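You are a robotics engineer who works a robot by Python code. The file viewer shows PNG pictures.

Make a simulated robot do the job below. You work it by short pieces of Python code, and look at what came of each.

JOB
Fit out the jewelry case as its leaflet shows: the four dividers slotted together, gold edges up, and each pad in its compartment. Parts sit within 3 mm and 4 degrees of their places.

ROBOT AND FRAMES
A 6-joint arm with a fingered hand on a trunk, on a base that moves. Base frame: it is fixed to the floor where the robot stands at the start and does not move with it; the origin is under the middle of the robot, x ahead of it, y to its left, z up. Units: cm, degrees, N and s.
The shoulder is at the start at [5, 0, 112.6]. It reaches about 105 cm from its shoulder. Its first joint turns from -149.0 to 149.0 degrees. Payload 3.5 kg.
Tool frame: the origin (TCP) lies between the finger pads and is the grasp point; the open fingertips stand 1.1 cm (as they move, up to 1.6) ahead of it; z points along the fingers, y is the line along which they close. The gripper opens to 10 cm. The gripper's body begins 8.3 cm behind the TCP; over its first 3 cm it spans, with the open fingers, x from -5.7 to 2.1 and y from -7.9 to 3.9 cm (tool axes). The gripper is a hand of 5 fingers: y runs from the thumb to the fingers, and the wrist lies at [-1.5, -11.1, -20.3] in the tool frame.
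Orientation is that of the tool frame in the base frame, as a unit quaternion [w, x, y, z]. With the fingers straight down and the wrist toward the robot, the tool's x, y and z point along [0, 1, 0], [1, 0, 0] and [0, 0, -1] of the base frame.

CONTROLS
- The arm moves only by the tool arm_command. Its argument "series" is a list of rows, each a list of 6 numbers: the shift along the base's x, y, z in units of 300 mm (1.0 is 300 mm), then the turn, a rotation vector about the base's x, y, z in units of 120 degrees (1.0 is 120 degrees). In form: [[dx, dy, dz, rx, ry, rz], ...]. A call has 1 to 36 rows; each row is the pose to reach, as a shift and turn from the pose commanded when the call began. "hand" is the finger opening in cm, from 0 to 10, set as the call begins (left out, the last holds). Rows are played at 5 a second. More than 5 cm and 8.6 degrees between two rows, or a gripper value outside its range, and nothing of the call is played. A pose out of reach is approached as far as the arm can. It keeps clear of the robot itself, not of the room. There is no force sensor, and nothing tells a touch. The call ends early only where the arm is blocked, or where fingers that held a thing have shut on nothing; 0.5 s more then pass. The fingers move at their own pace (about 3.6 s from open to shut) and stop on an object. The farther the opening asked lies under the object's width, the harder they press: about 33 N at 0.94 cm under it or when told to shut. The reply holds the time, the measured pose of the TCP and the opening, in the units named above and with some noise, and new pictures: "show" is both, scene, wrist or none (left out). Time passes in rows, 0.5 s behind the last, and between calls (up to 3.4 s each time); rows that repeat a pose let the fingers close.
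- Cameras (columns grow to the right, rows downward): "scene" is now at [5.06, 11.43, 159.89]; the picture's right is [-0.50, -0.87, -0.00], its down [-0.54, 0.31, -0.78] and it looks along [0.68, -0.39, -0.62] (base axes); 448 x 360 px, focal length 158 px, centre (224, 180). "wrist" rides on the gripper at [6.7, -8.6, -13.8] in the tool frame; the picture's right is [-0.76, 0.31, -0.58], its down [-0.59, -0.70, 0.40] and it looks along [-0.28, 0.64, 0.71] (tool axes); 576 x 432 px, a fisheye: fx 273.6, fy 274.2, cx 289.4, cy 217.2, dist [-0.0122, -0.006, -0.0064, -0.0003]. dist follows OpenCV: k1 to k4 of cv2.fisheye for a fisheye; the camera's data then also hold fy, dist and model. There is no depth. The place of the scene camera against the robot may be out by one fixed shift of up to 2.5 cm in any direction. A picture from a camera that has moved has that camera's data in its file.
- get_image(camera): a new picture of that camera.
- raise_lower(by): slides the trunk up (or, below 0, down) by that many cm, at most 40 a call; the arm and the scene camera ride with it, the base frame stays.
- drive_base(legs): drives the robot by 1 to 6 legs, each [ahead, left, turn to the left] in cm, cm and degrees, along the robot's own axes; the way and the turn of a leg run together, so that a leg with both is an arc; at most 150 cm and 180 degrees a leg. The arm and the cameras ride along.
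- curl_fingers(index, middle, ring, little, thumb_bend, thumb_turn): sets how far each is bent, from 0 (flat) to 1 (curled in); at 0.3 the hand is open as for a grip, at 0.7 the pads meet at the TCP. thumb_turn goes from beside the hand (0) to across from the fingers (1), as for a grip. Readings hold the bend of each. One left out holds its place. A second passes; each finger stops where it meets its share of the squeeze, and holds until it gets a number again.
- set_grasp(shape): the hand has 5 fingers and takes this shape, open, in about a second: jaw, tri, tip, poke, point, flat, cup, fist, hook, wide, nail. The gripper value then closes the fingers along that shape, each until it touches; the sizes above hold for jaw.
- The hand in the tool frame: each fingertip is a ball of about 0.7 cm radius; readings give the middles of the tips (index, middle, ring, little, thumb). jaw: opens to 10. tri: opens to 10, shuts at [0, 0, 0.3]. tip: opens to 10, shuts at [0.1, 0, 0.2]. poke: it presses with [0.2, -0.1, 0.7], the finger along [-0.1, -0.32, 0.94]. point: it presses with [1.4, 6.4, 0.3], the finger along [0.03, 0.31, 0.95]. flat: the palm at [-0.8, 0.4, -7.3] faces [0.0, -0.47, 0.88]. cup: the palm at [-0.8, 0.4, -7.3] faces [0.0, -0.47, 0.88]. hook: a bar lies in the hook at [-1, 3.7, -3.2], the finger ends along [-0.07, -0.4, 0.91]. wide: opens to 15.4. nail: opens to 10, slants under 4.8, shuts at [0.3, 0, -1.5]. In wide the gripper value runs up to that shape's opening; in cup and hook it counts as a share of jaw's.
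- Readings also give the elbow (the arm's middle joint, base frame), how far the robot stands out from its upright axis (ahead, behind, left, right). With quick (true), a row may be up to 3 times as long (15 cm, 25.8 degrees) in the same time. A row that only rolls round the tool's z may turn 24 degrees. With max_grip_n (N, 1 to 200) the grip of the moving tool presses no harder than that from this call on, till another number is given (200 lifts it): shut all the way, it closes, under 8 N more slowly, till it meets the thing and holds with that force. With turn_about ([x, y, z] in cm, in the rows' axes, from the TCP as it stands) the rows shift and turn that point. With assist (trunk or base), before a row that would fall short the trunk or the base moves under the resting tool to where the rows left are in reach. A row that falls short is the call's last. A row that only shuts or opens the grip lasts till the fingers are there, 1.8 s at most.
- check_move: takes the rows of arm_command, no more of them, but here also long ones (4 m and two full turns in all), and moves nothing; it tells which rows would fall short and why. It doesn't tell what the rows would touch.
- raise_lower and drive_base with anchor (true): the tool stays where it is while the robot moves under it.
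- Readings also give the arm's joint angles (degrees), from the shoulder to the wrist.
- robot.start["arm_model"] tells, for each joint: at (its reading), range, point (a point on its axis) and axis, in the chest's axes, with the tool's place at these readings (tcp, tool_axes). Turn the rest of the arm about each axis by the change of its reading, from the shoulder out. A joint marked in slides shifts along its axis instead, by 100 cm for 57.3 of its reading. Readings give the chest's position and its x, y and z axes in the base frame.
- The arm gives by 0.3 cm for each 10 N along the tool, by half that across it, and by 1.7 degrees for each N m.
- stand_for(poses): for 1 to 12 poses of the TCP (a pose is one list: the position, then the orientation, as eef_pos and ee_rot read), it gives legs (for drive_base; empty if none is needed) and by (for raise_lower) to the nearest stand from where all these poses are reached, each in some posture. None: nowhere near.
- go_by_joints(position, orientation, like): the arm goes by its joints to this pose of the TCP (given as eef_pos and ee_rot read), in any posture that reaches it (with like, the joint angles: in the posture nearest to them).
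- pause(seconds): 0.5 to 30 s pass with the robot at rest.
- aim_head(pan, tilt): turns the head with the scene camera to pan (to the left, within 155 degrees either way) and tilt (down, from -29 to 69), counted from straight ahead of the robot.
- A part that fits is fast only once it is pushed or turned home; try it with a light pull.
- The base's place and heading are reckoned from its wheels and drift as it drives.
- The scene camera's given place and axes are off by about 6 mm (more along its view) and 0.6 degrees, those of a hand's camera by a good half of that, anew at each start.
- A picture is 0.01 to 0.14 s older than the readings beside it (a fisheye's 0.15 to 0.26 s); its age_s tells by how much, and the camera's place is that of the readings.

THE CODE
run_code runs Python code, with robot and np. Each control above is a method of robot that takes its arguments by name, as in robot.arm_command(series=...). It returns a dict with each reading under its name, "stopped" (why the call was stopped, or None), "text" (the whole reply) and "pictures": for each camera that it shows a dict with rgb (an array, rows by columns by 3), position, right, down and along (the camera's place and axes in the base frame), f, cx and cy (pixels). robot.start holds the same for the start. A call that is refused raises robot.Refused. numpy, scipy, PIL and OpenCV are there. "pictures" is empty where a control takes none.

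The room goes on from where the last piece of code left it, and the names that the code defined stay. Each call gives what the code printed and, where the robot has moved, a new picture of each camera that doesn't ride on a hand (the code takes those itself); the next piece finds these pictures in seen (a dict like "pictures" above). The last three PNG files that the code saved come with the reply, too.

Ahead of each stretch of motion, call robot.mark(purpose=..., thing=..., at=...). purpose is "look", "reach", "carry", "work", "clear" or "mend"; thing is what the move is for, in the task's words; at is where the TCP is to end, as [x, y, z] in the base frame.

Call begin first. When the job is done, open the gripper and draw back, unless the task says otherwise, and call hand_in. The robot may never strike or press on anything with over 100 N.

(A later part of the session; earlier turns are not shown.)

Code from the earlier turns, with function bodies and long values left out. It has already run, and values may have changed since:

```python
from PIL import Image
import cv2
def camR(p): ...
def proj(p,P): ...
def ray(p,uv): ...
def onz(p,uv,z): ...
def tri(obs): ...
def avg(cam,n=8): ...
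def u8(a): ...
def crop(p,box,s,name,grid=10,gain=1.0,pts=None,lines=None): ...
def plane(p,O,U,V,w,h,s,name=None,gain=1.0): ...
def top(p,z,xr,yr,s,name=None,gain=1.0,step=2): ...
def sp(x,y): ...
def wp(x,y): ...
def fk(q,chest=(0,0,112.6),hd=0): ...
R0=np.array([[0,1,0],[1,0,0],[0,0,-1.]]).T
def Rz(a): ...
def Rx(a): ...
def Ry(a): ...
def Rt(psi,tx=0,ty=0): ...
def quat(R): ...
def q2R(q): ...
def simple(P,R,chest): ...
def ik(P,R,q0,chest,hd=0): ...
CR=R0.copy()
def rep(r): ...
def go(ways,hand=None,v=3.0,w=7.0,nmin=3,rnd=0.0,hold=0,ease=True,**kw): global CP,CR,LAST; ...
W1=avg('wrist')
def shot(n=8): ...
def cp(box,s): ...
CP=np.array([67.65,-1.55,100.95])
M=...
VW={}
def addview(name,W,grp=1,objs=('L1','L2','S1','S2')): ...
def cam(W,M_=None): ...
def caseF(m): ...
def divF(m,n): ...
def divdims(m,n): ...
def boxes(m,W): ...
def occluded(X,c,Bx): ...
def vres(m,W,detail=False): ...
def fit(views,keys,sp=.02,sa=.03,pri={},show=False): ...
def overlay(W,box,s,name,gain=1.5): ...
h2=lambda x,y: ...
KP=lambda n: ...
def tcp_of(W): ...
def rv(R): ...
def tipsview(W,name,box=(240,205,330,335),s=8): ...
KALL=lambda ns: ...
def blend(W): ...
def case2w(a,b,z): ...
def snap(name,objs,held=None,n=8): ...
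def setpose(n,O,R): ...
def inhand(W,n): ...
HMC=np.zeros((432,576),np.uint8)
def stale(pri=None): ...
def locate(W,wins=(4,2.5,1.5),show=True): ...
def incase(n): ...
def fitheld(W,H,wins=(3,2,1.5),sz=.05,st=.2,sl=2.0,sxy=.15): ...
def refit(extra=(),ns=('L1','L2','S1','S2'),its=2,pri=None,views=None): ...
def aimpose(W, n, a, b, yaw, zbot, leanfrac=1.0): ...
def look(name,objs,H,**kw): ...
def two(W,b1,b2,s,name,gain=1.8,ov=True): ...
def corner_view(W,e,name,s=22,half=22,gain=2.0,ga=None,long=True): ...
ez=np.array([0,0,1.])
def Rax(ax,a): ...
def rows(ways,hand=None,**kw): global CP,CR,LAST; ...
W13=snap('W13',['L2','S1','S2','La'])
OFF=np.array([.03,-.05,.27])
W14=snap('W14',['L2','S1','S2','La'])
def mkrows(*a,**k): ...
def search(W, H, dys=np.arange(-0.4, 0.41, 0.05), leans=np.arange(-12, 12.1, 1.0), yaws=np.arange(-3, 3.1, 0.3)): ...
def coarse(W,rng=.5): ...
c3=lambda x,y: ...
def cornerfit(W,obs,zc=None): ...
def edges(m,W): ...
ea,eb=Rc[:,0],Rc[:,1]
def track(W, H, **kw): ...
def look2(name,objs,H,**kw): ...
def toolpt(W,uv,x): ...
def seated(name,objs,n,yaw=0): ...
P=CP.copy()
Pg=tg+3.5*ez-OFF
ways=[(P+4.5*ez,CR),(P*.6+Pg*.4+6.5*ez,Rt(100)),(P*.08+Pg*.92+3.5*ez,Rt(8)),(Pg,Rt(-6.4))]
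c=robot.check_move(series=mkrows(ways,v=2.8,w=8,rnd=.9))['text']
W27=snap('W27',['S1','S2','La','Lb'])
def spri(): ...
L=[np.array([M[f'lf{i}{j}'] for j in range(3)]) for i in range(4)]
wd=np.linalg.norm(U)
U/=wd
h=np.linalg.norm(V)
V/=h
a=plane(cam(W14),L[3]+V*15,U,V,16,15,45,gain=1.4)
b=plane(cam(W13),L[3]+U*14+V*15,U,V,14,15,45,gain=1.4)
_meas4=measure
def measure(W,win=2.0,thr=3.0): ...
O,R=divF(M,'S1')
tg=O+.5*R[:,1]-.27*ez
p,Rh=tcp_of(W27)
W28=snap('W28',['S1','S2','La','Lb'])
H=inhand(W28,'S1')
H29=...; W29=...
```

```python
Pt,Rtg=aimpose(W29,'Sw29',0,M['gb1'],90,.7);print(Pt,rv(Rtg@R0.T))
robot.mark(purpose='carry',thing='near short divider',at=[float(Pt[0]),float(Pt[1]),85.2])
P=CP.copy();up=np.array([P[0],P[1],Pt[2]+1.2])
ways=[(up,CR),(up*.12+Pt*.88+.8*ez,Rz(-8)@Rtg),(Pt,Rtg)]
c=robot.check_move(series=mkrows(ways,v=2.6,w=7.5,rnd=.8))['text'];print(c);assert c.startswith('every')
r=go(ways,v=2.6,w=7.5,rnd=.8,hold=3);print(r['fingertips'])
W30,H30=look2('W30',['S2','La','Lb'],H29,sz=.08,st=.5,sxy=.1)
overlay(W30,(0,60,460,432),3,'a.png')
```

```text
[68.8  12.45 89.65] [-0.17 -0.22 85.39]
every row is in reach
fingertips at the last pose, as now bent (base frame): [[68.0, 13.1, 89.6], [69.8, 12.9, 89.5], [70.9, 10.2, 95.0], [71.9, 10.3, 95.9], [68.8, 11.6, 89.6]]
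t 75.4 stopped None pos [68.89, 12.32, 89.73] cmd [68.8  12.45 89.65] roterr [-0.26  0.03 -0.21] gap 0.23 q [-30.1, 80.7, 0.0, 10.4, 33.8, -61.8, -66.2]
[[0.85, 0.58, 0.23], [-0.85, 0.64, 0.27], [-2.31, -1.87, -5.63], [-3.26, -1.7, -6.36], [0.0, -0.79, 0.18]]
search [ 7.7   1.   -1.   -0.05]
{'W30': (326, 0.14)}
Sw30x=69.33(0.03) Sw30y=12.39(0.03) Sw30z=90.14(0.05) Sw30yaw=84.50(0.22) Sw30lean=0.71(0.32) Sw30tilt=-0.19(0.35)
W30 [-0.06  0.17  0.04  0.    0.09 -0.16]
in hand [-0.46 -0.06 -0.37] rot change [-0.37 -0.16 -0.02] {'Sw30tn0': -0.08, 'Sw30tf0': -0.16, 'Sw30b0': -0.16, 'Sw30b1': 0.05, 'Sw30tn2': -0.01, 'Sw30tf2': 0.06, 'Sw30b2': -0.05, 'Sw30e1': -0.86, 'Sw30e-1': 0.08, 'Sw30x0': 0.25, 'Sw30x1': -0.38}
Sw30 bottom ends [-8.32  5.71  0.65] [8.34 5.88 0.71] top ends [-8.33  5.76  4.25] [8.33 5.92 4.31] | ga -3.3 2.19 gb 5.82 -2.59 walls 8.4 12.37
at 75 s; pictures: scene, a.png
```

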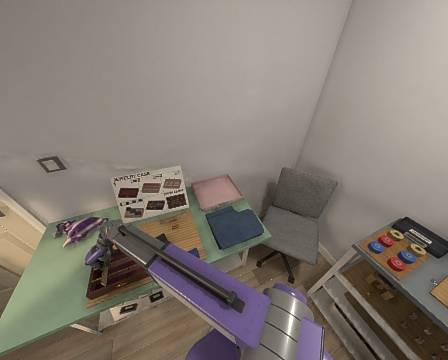

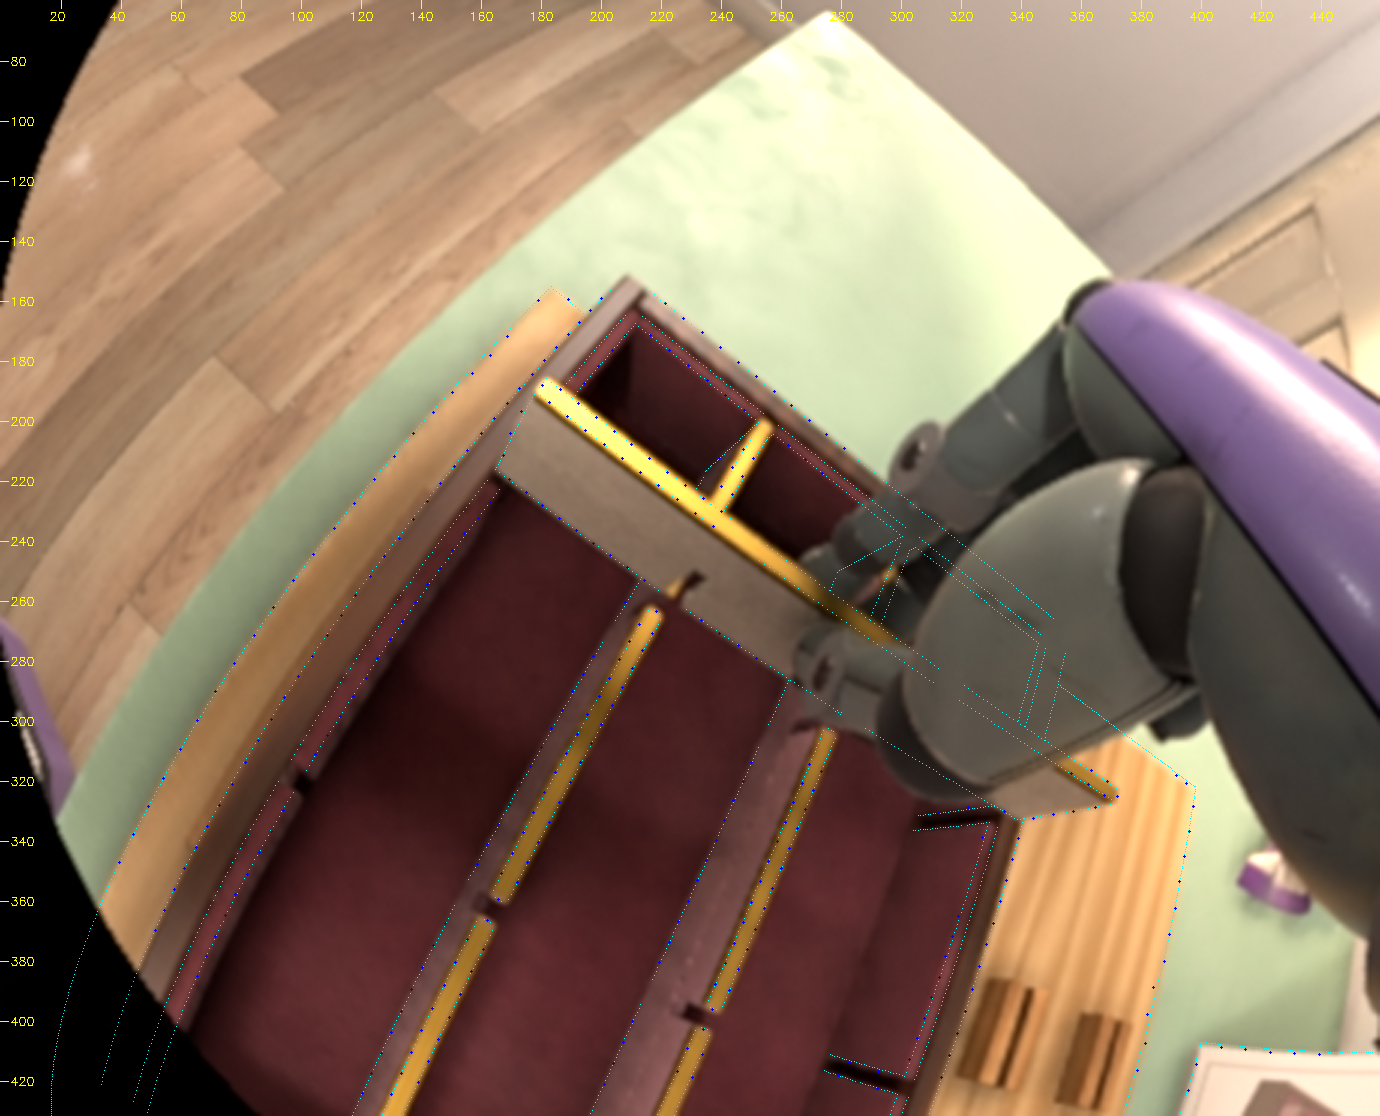

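```python
P1,R1=aimpose(W30,'Sw30',0,M['gb1'],90,.15,leanfrac=.5);print(P1-CP,rv(R1@CR.T))
r=go([(P1,R1)],nmin=2,hold=3);print(r['fingertips'])
W31,H31=look2('W31',['S2','La','Lb'],H30,sz=.08,st=.5,sxy=.1)
corner_view(W31,1,'b.png',s=16);corner_view(W31,-1,'c.png',s=16)
P1,R1=aimpose(W31,'Sw31',0,M['gb1'],90,.1,leanfrac=.0);print(P1-CP,rv(R1@CR.T))
```

```text
[ 0.    0.01 -0.53] [ 0.37  0.15 -0.57]
t 76.7 stopped None pos [68.8, 12.39, 89.17] cmd [68.8  12.45 89.12] roterr [0.07 0.31 0.36] gap 0.22 q [-29.8, 80.2, 0.0, 10.4, 34.7, -61.5, -66.9]
[[0.85, 0.58, 0.23], [-0.75, 0.63, 0.3], [-2.31, -1.87, -5.63], [-3.26, -1.7, -6.36], [0.0, -0.79, 0.18]]
search [ 7.5  1.  -0.7 -0. ]
{'W31': (330, 0.15)}
Sw31x=69.30(0.03) Sw31y=12.36(0.03) Sw31z=89.65(0.05) Sw31yaw=85.05(0.23) Sw31lean=0.28(0.32) Sw31tilt=0.08(0.37)
W31 [-0.    0.07  0.08 -0.09 -0.03 -0.14]
in hand [-0.45 -0.05 -0.38] rot change [-0.83 -0.01  0.13] {'Sw31tn0': -0.06, 'Sw31tf0': -0.0, 'Sw31b0': -0.03, 'Sw31b1': 0.0, 'Sw31tn2': -0.01, 'Sw31tf2': 0.0, 'Sw31b2': -0.02, 'Sw31e1': -0.45, 'Sw31e-1': 0.08, 'Sw31x0': 0.02, 'Sw31x1': -0.76}
Sw31 bottom ends [-8.36  5.62  0.2 ] [8.3  5.95 0.17] top ends [-8.36  5.64  3.8 ] [8.3  5.96 3.77] | ga -3.3 2.19 gb 5.82 -2.59 walls 8.4 12.37
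[ 0.03  0.04 -0.08] [-0.01 -0.08 -1.11]
at 77 s; pictures: scene, b.png, c.png
```

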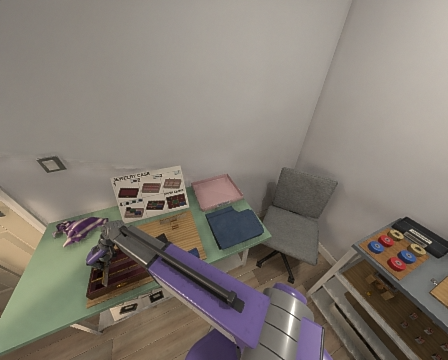

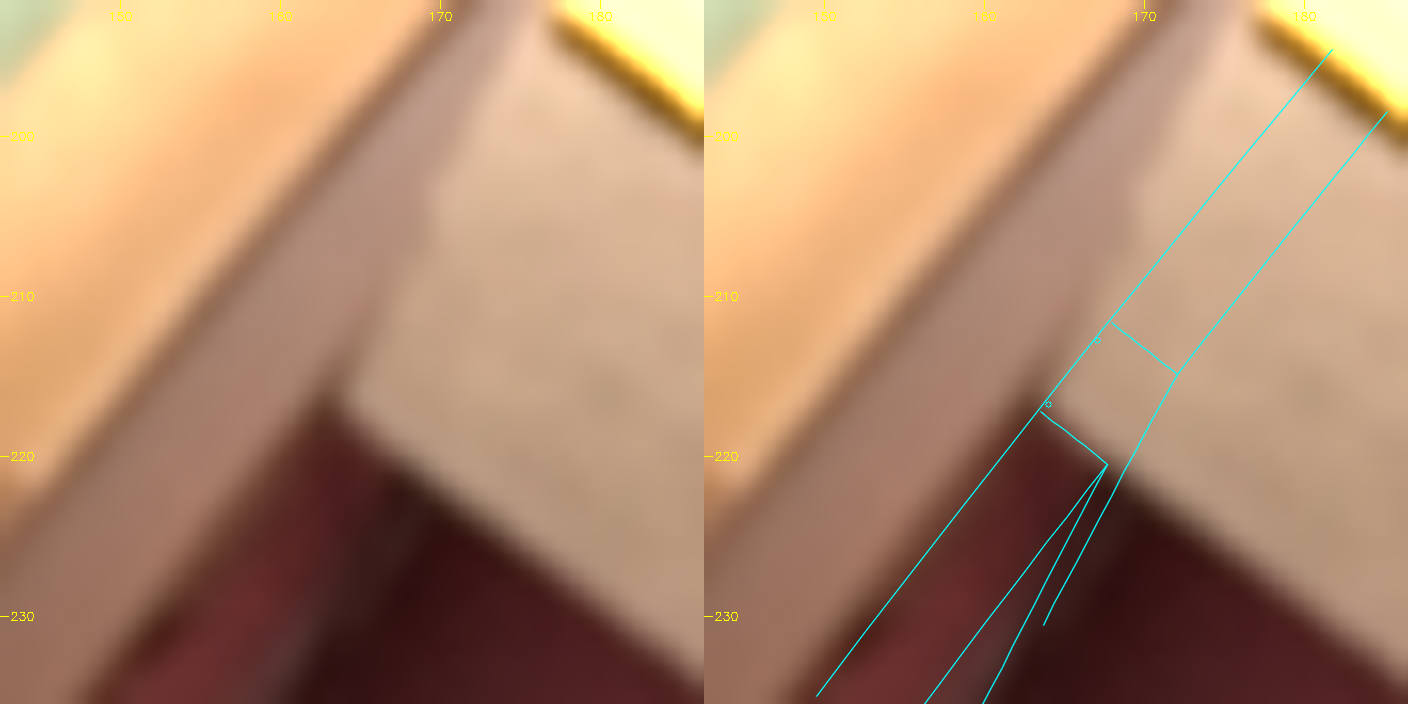

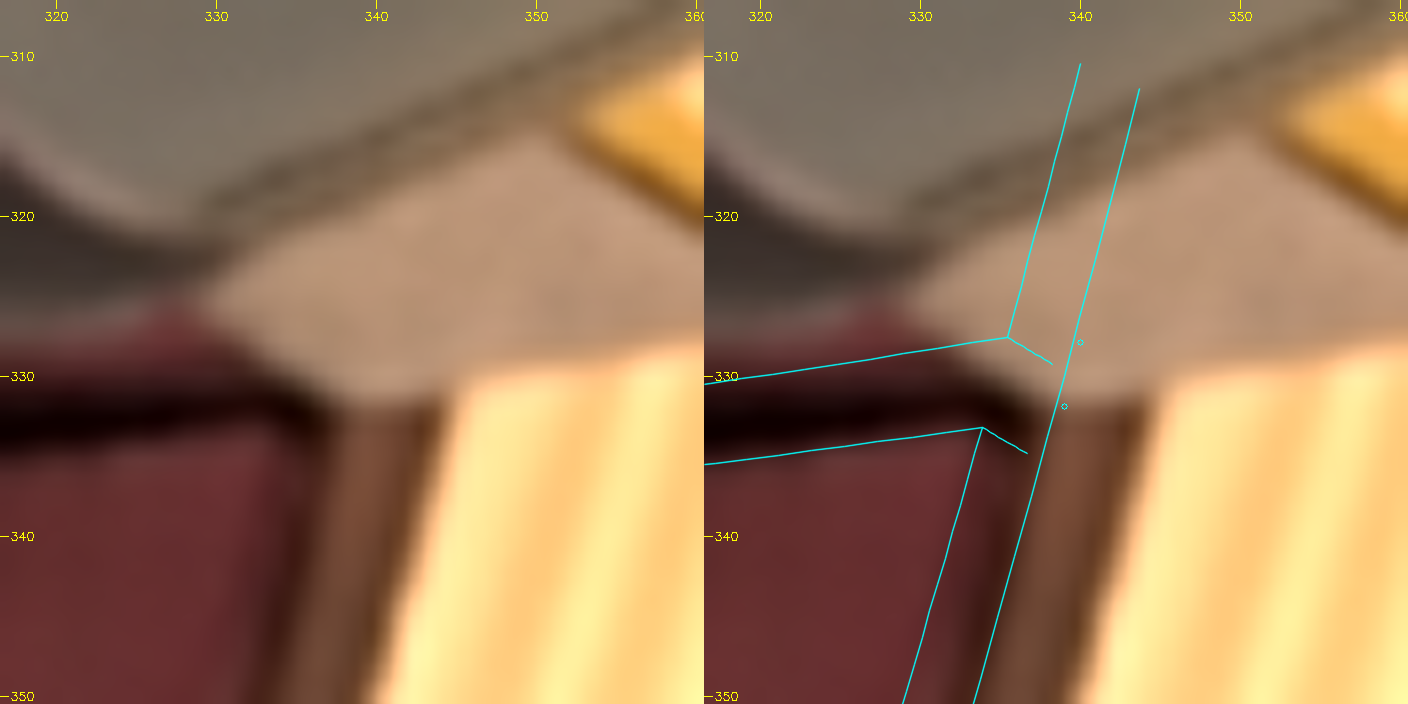

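```python
r=go([(P1,Rz(-.1)@R1)],nmin=1,hold=3);print(r['fingertips'])
W32,H32=look2('W32',['S2','La','Lb'],H31,sz=.08,st=.5,sxy=.1)
P1,R1=aimpose(W32,'Sw32',0,M['gb1'],90,.05,leanfrac=.0);print(P1-CP,rv(R1@CR.T))
corner_view(W32,1,'b.png',s=16);corner_view(W32,-1,'c.png',s=16)
```

```text
t 78.0 stopped None pos [68.76, 12.34, 89.18] cmd [68.83 12.49 89.03] roterr [-0.14  0.41  0.32] gap 0.22 q [-30.0, 80.2, 0.0, 10.3, 34.2, -60.8, -65.4]
[[0.85, 0.58, 0.23], [-0.75, 0.63, 0.3], [-2.31, -1.87, -5.63], [-3.26, -1.7, -6.36], [0.0, -0.79, 0.18]]
search [ 7.52  1.   -0.4  -0.  ]
{'W32': (326, 0.17)}
Sw32x=69.27(0.03) Sw32y=12.39(0.04) Sw32z=89.56(0.05) Sw32yaw=83.95(0.23) Sw32lean=0.50(0.32) Sw32tilt=0.14(0.37)
W32 [-0.02  0.22 -0.04 -0.04  0.   -0.24]
in hand [-0.42 -0.05 -0.38] rot change [-0.96 -0.06  0.11] {'Sw32tn0': -0.06, 'Sw32tf0': 0.03, 'Sw32b0': -0.05, 'Sw32b1': 0.02, 'Sw32tn2': -0.01, 'Sw32tf2': 0.03, 'Sw32b2': -0.01, 'Sw32e1': -0.03, 'Sw32e-1': -0.0, 'Sw32x0': -0.0, 'Sw32x1': -1.28}
Sw32 bottom ends [-8.41  5.79  0.11] [8.26 5.8  0.07] top ends [-8.4   5.83  3.71] [8.27 5.83 3.67] | ga -3.3 2.19 gb 5.82 -2.59 walls 8.4 12.37
[ 0.07  0.01 -0.04] [-0.02 -0.14 -0.02]
at 78 s; pictures: scene, b.png, c.png
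```

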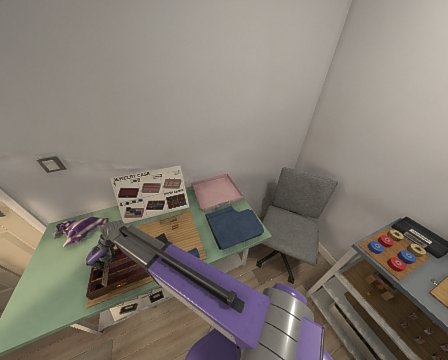

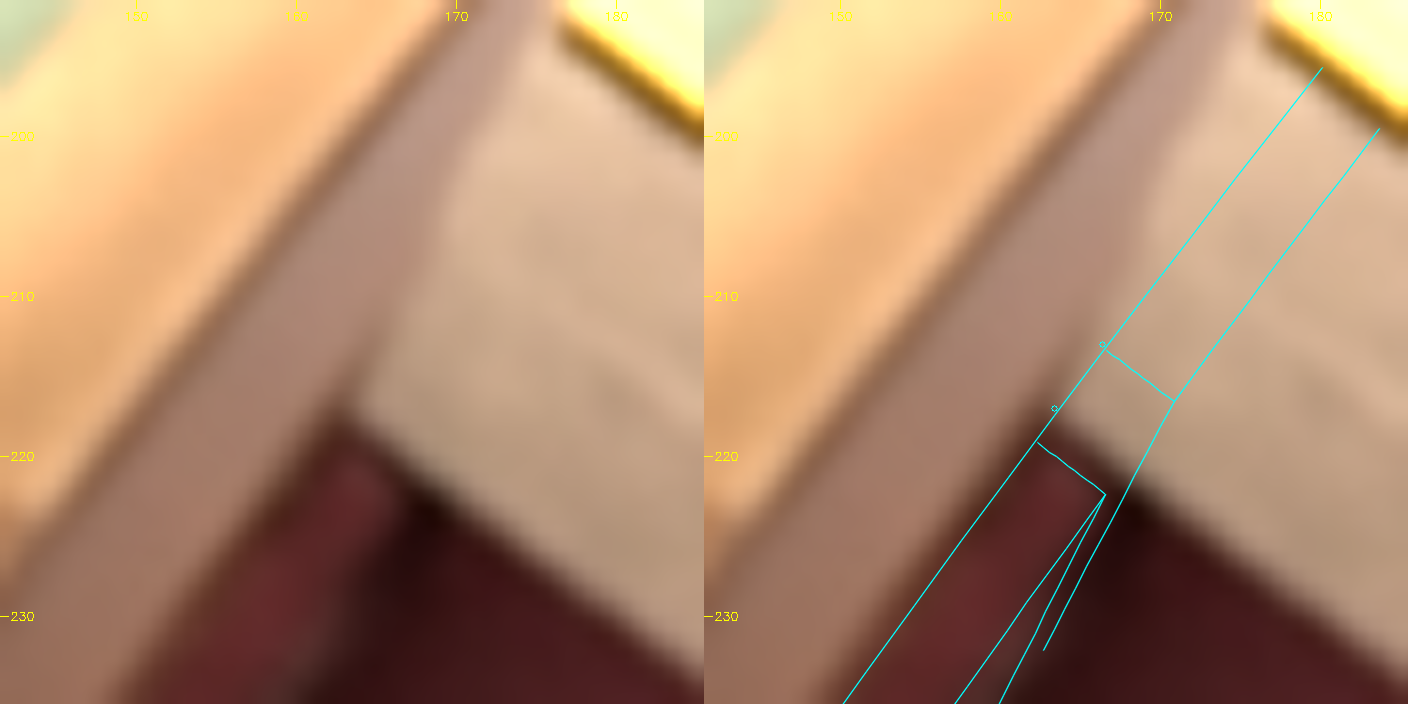

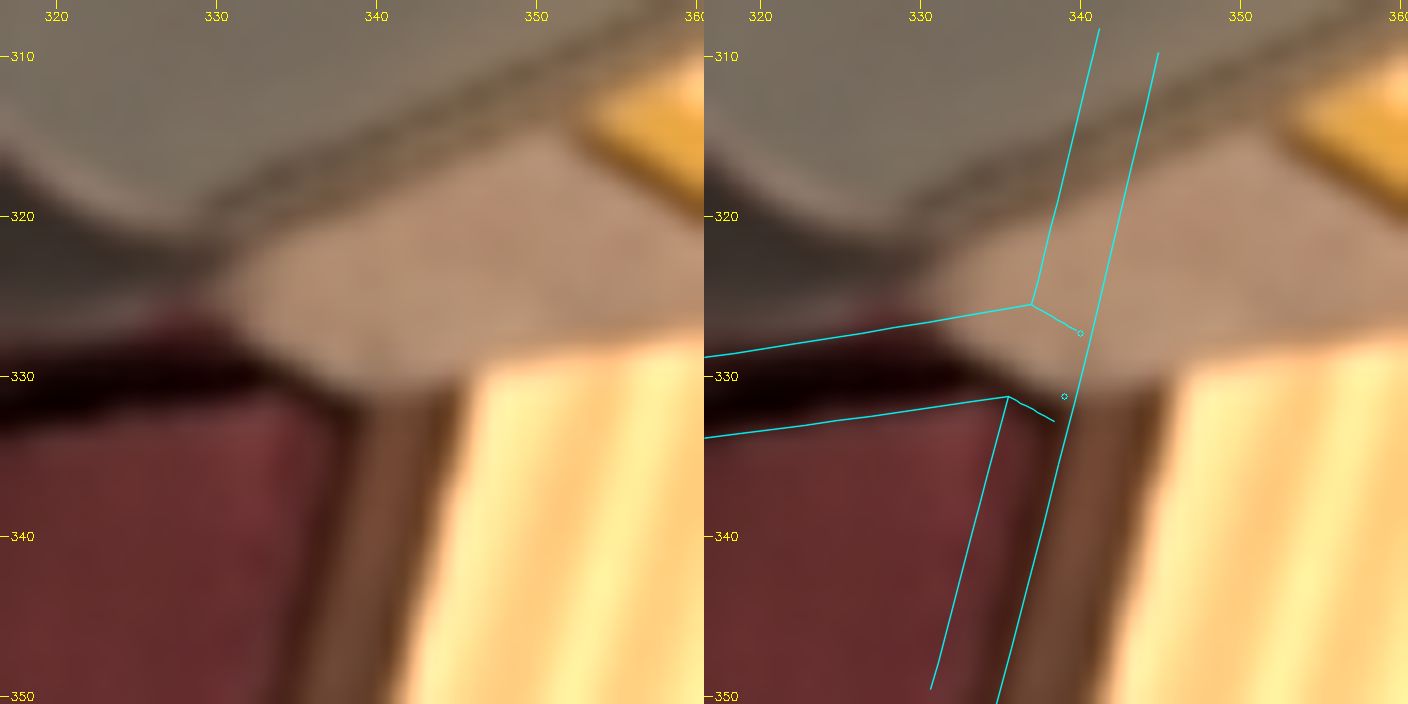

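```python
P1=CP+.055*ea+.01*eb-.03*ez;R1=CR.copy()
r=rows([(P1,R1),(P1-.1*ez,R1),(P1-.4*ez,R1),(P1-.8*ez,R1),(P1-.8*ez,R1),(P1-.8*ez,R1)]);print(r['fingertips'])
W33,H33=look2('W33',['S2','La','Lb'],H32,sz=.08,st=1.5,sxy=.1)
corner_view(W33,1,'b.png',s=16);corner_view(W33,-1,'c.png',s=16);crop(W33,(140,150,390,350),5,'a.png',gain=1.6)
```

```text
t 79.3 stopped None pos [68.92, 12.51, 88.33] cmd [68.89 12.49 88.2 ] roterr [-0.14  0.41  0.32] gap 0.23 q [-30.0, 79.4, 0.0, 10.4, 34.4, -60.1, -65.9]
[[0.85, 0.58, 0.23], [-0.75, 0.63, 0.3], [-2.31, -1.87, -5.63], [-3.26, -1.7, -6.36], [0.0, -0.79, 0.18]]
search [ 7.45  0.   -1.9  -0.  ]
{'W33': (324, 0.19)}
Sw33x=69.23(0.05) Sw33y=12.44(0.05) Sw33z=88.86(0.07) Sw33yaw=85.46(0.63) Sw33lean=-0.11(0.38) Sw33tilt=-0.40(1.03)
W33 [-0.08  0.06  0.17 -0.03  0.12 -0.25]
in hand [-0.36 -0.03 -0.37] rot change [-0.59 -0.53  0.39] {'Sw33tn0': -0.07, 'Sw33tf0': -0.16, 'Sw33b0': 0.84, 'Sw33b1': 0.21, 'Sw33tn2': -0.02, 'Sw33tf2': 0.04, 'Sw33b2': -0.11, 'Sw33e1': 0.0, 'Sw33e-1': -1.45}
Sw33 bottom ends [-8.41  5.65 -0.66] [ 8.24  6.1  -0.55] top ends [-8.44  5.64  2.94] [8.22 6.09 3.05] | ga -3.3 2.19 gb 5.82 -2.59 walls 8.4 12.37
at 79 s; pictures: scene, b.png, c.png, a.png
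```

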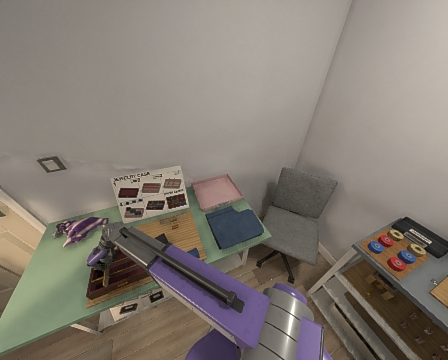

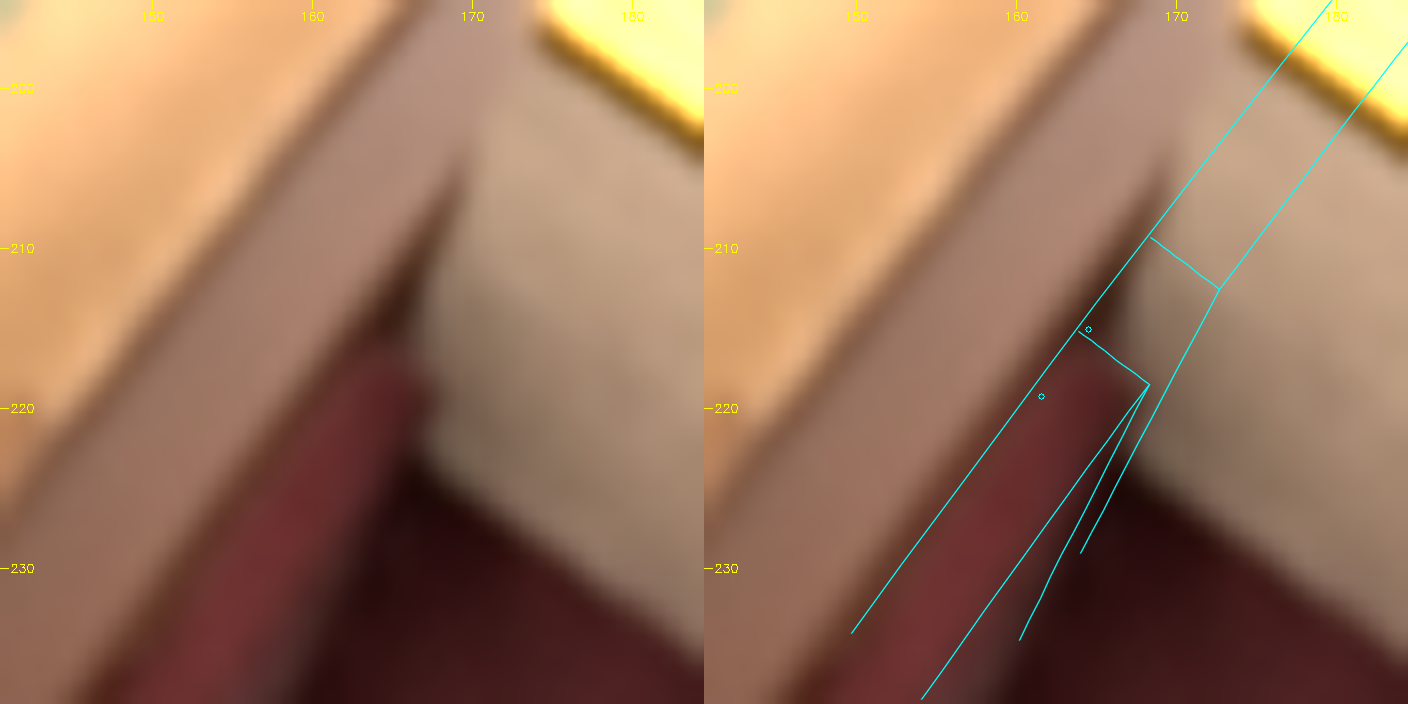

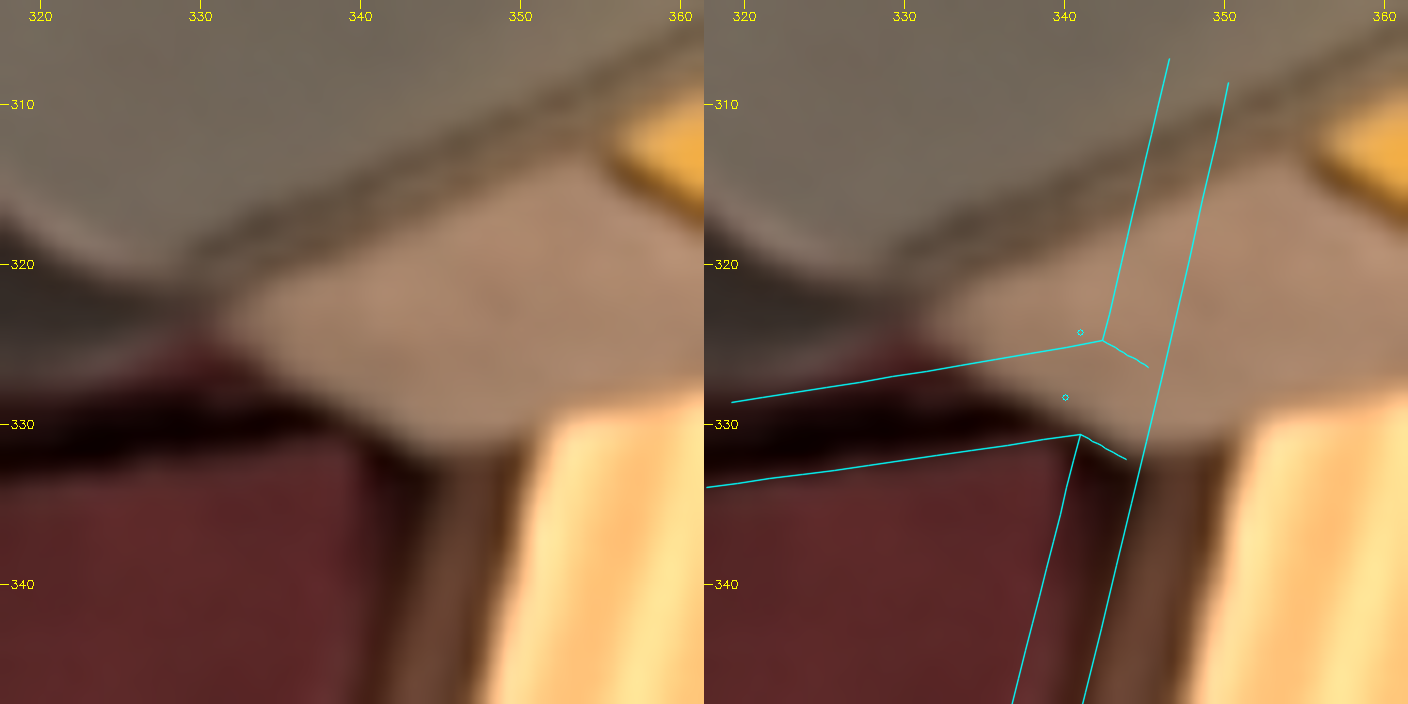

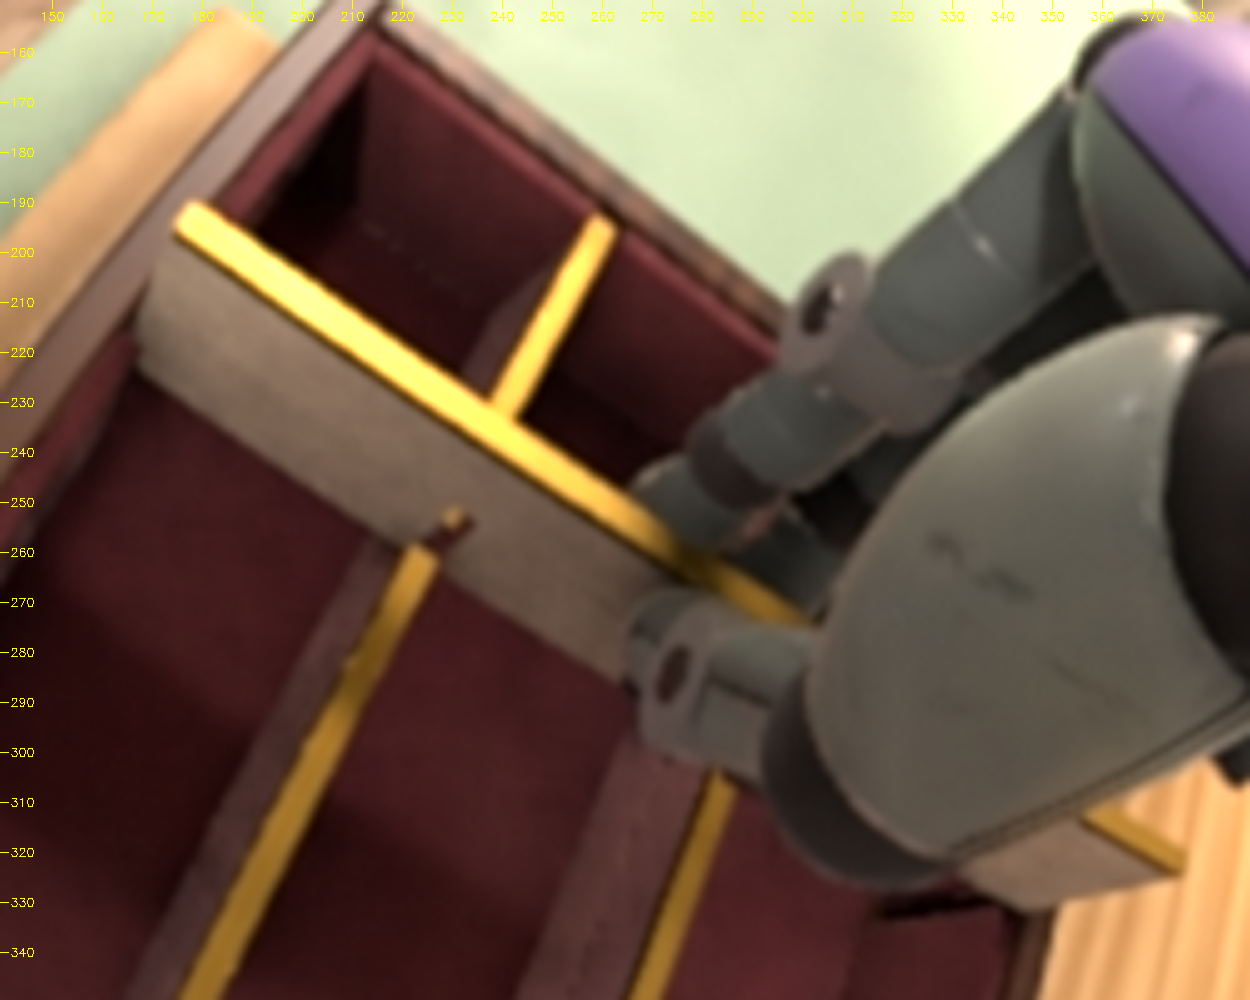

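```python
def tilted(H,a):
    piv=np.array([0,0,.25]);dR=Ry(a);return (H[0],dR@(H[1]-piv)+piv,dR@H[2])
for a in (-4,):
    H33=fitheld(W33,tilted(H32,a),sz=.05,st=2,sxy=.08);incase('Sw33')
corner_view(W33,1,'b.png',s=16);corner_view(W33,-1,'c.png',s=16);overlay(W33,(140,150,390,350),5,'a.png')
```

```text
{'W33': (331, 0.18)}
Sw33x=69.24(0.04) Sw33y=12.41(0.03) Sw33z=88.90(0.04) Sw33yaw=83.60(0.27) Sw33lean=0.29(0.31) Sw33tilt=-3.44(0.47)
W33 [-0.08  0.07  0.17 -0.04  0.12 -0.25]
in hand [-0.37 -0.05 -0.41] rot change [-0.19  0.4   0.33] {'Sw33tn0': -0.03, 'Sw33tf0': -0.06, 'Sw33b0': -0.1, 'Sw33b1': -0.0, 'Sw33tn2': 0.04, 'Sw33tf2': -0.04, 'Sw33b2': 0.0, 'Sw33e1': -0.16, 'Sw33e-1': 0.1, 'Sw33x0': 0.21, 'Sw33x1': -0.76}
Sw33 bottom ends [-8.19  5.88 -1.06] [ 8.44  5.78 -0.06] top ends [-8.41  5.9   2.53] [8.22 5.8  3.53] | ga -3.3 2.19 gb 5.82 -2.59 walls 8.4 12.37
at 79 s; pictures: b.png, c.png, a.png
```

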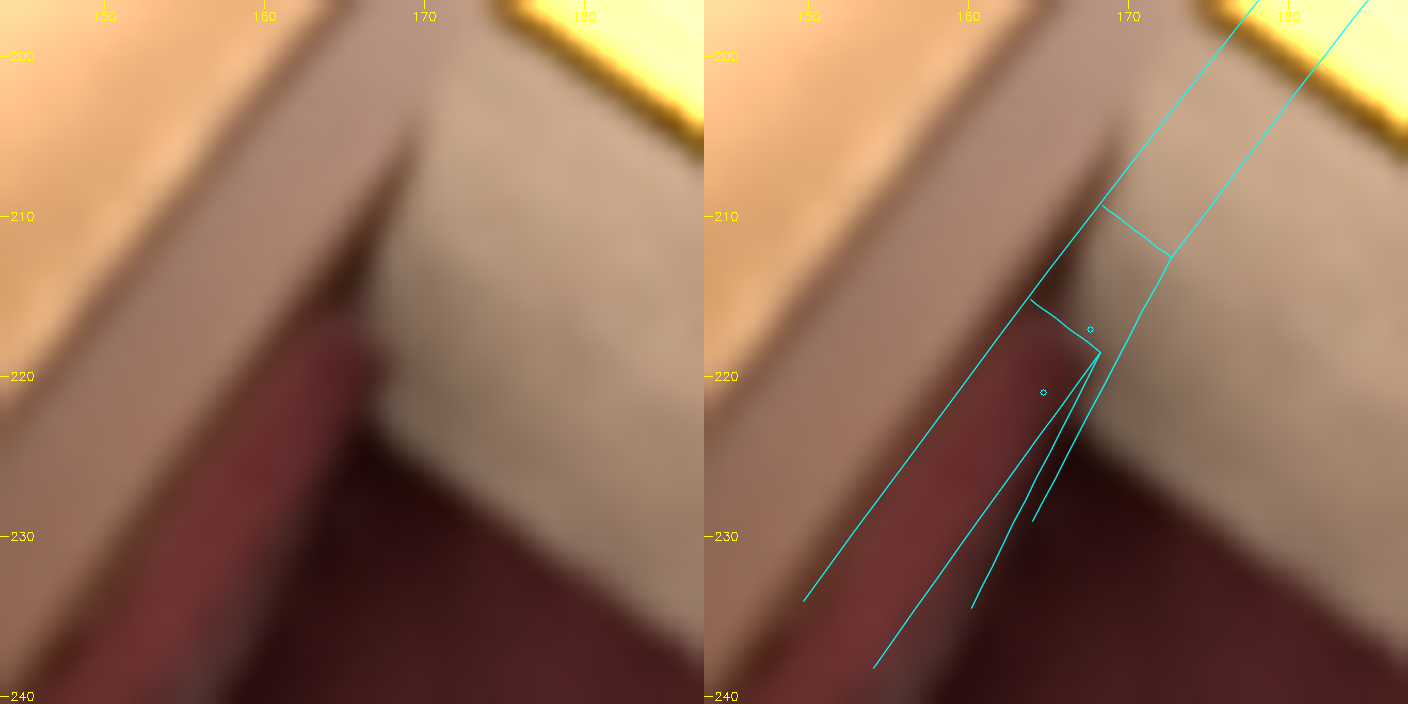

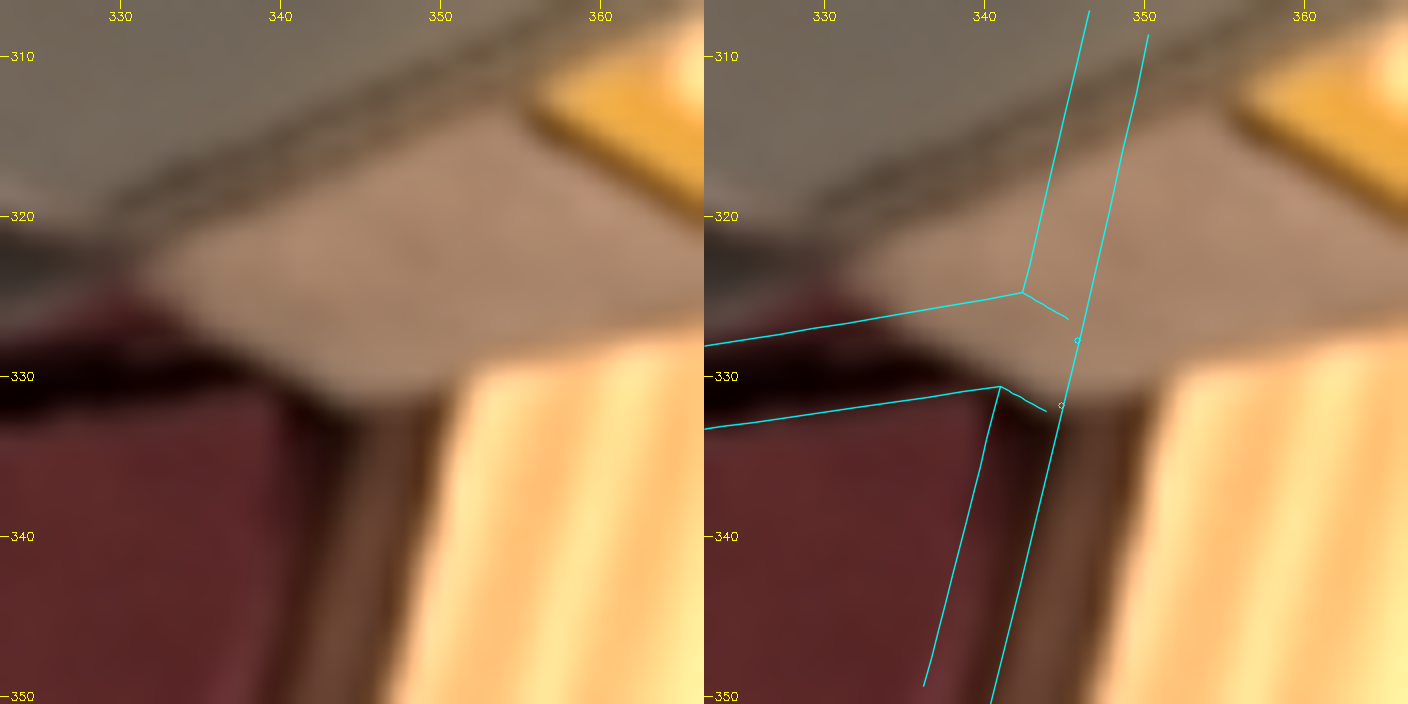

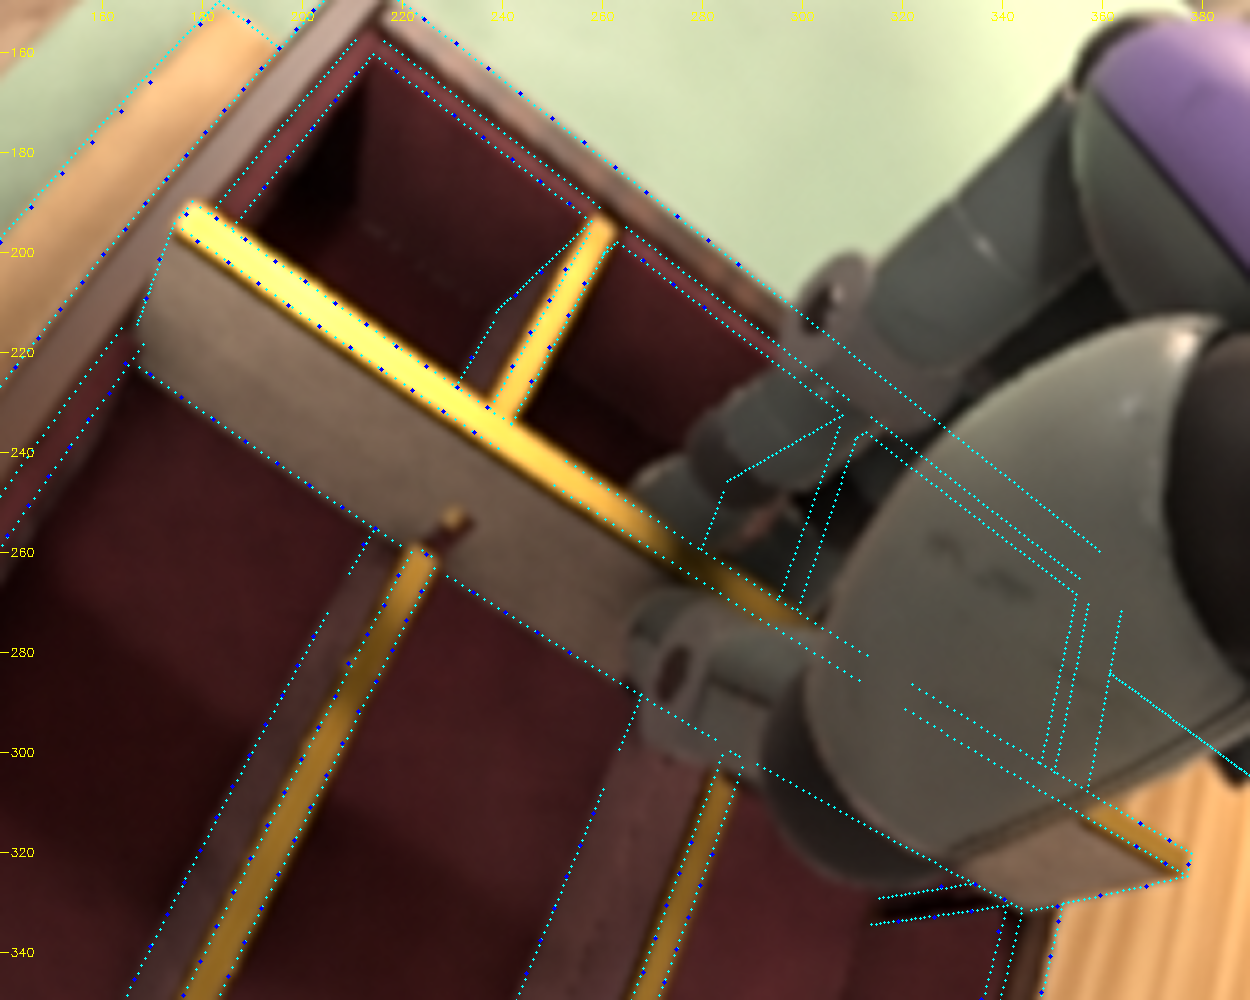

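```python
robot.mark(purpose='work',thing='near short divider',at=[68.8,12.5,85.2])
P=CP.copy();R=CR.copy();R2=Rz(.3)@R
r=rows([(P-.16*ea+.1*ez,R2),(P-.16*ea+.1*ez,R2),(P-.1*ea-.1*ez,R2),(P-.08*ea-.2*ez,R2),(P-.08*ea-.2*ez,R2)]);print(r['fingertips'])
def look3(name,objs,H,tilts=(0,-2,-4,-6,2,4)):
    W=snap(name,objs,H);W['HM']=HMC;locate(W,show=False);n=W['held'];res=[]
    import io,contextlib
    for a in tilts:
        with contextlib.redirect_stdout(io.StringIO()):
            Hs=search(W,tilted(H,a),dys=np.arange(-.1,.11,.05),leans=np.arange(-3,3.1,1.),yaws=np.arange(-1.2,1.3,.3));h=fitheld(W,Hs,sz=.05,st=1,sxy=.08)
        rr=vres(M,W,True);sc=sum(k*np.exp(-v*v/.18)*(3 if nm[len(n)] in 'ex' else 1) for nm,(k,v) in rr.items() if nm.startswith(n));res.append((sc,a,Hs))
    print([(round(s,1),a) for s,a,_ in res]);h=fitheld(W,max(res,key=lambda x:x[0])[2],sz=.05,st=1,sxy=.08);incase(n);return W,h
W34,H34=look3('W34',['S2','La','Lb'],H32)
corner_view(W34,1,'b.png',s=16);corner_view(W34,-1,'c.png',s=16);crop(W34,(140,150,390,350),5,'a.png',gain=1.6)
```

```text
t 80.4 stopped None pos [68.81, 12.43, 88.18] cmd [68.81 12.5  88.  ] roterr [-0.14  0.41  0.02] gap 0.23 q [-30.0, 79.2, 0.0, 10.5, 34.5, -59.9, -65.9]
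[[0.85, 0.58, 0.23], [-0.75, 0.63, 0.3], [-2.31, -1.87, -5.63], [-3.26, -1.7, -6.36], [0.0, -0.79, 0.18]]
[(np.float64(46.6), 0), (np.float64(52.2), -2), (np.float64(48.0), -4), (np.float64(38.4), -6), (np.float64(44.1), 2), (np.float64(39.4), 4)]
{'W34': (327, 0.17)}
Sw34x=69.23(0.04) Sw34y=12.43(0.03) Sw34z=88.64(0.04) Sw34yaw=83.42(0.27) Sw34lean=0.59(0.33) Sw34tilt=-1.06(0.46)
W34 [-0.06  0.12  0.12 -0.02  0.02 -0.23]
in hand [-0.38 -0.05 -0.38] rot change [ 0.09  0.79 -0.37] {'Sw34tn0': -0.02, 'Sw34tf0': 0.0, 'Sw34b1': 0.02, 'Sw34tn2': 0.02, 'Sw34tf2': 0.01, 'Sw34b2': 0.02, 'Sw34e1': -0.0, 'Sw34e-1': -0.02, 'Sw34x0': 0.42, 'Sw34x1': -1.25}
Sw34 bottom ends [-8.36  5.9  -0.98] [ 8.3   5.75 -0.67] top ends [-8.43  5.93  2.62] [8.23 5.79 2.93] | ga -3.3 2.19 gb 5.82 -2.59 walls 8.4 12.37
at 80 s; pictures: scene, b.png, c.png, a.png
```

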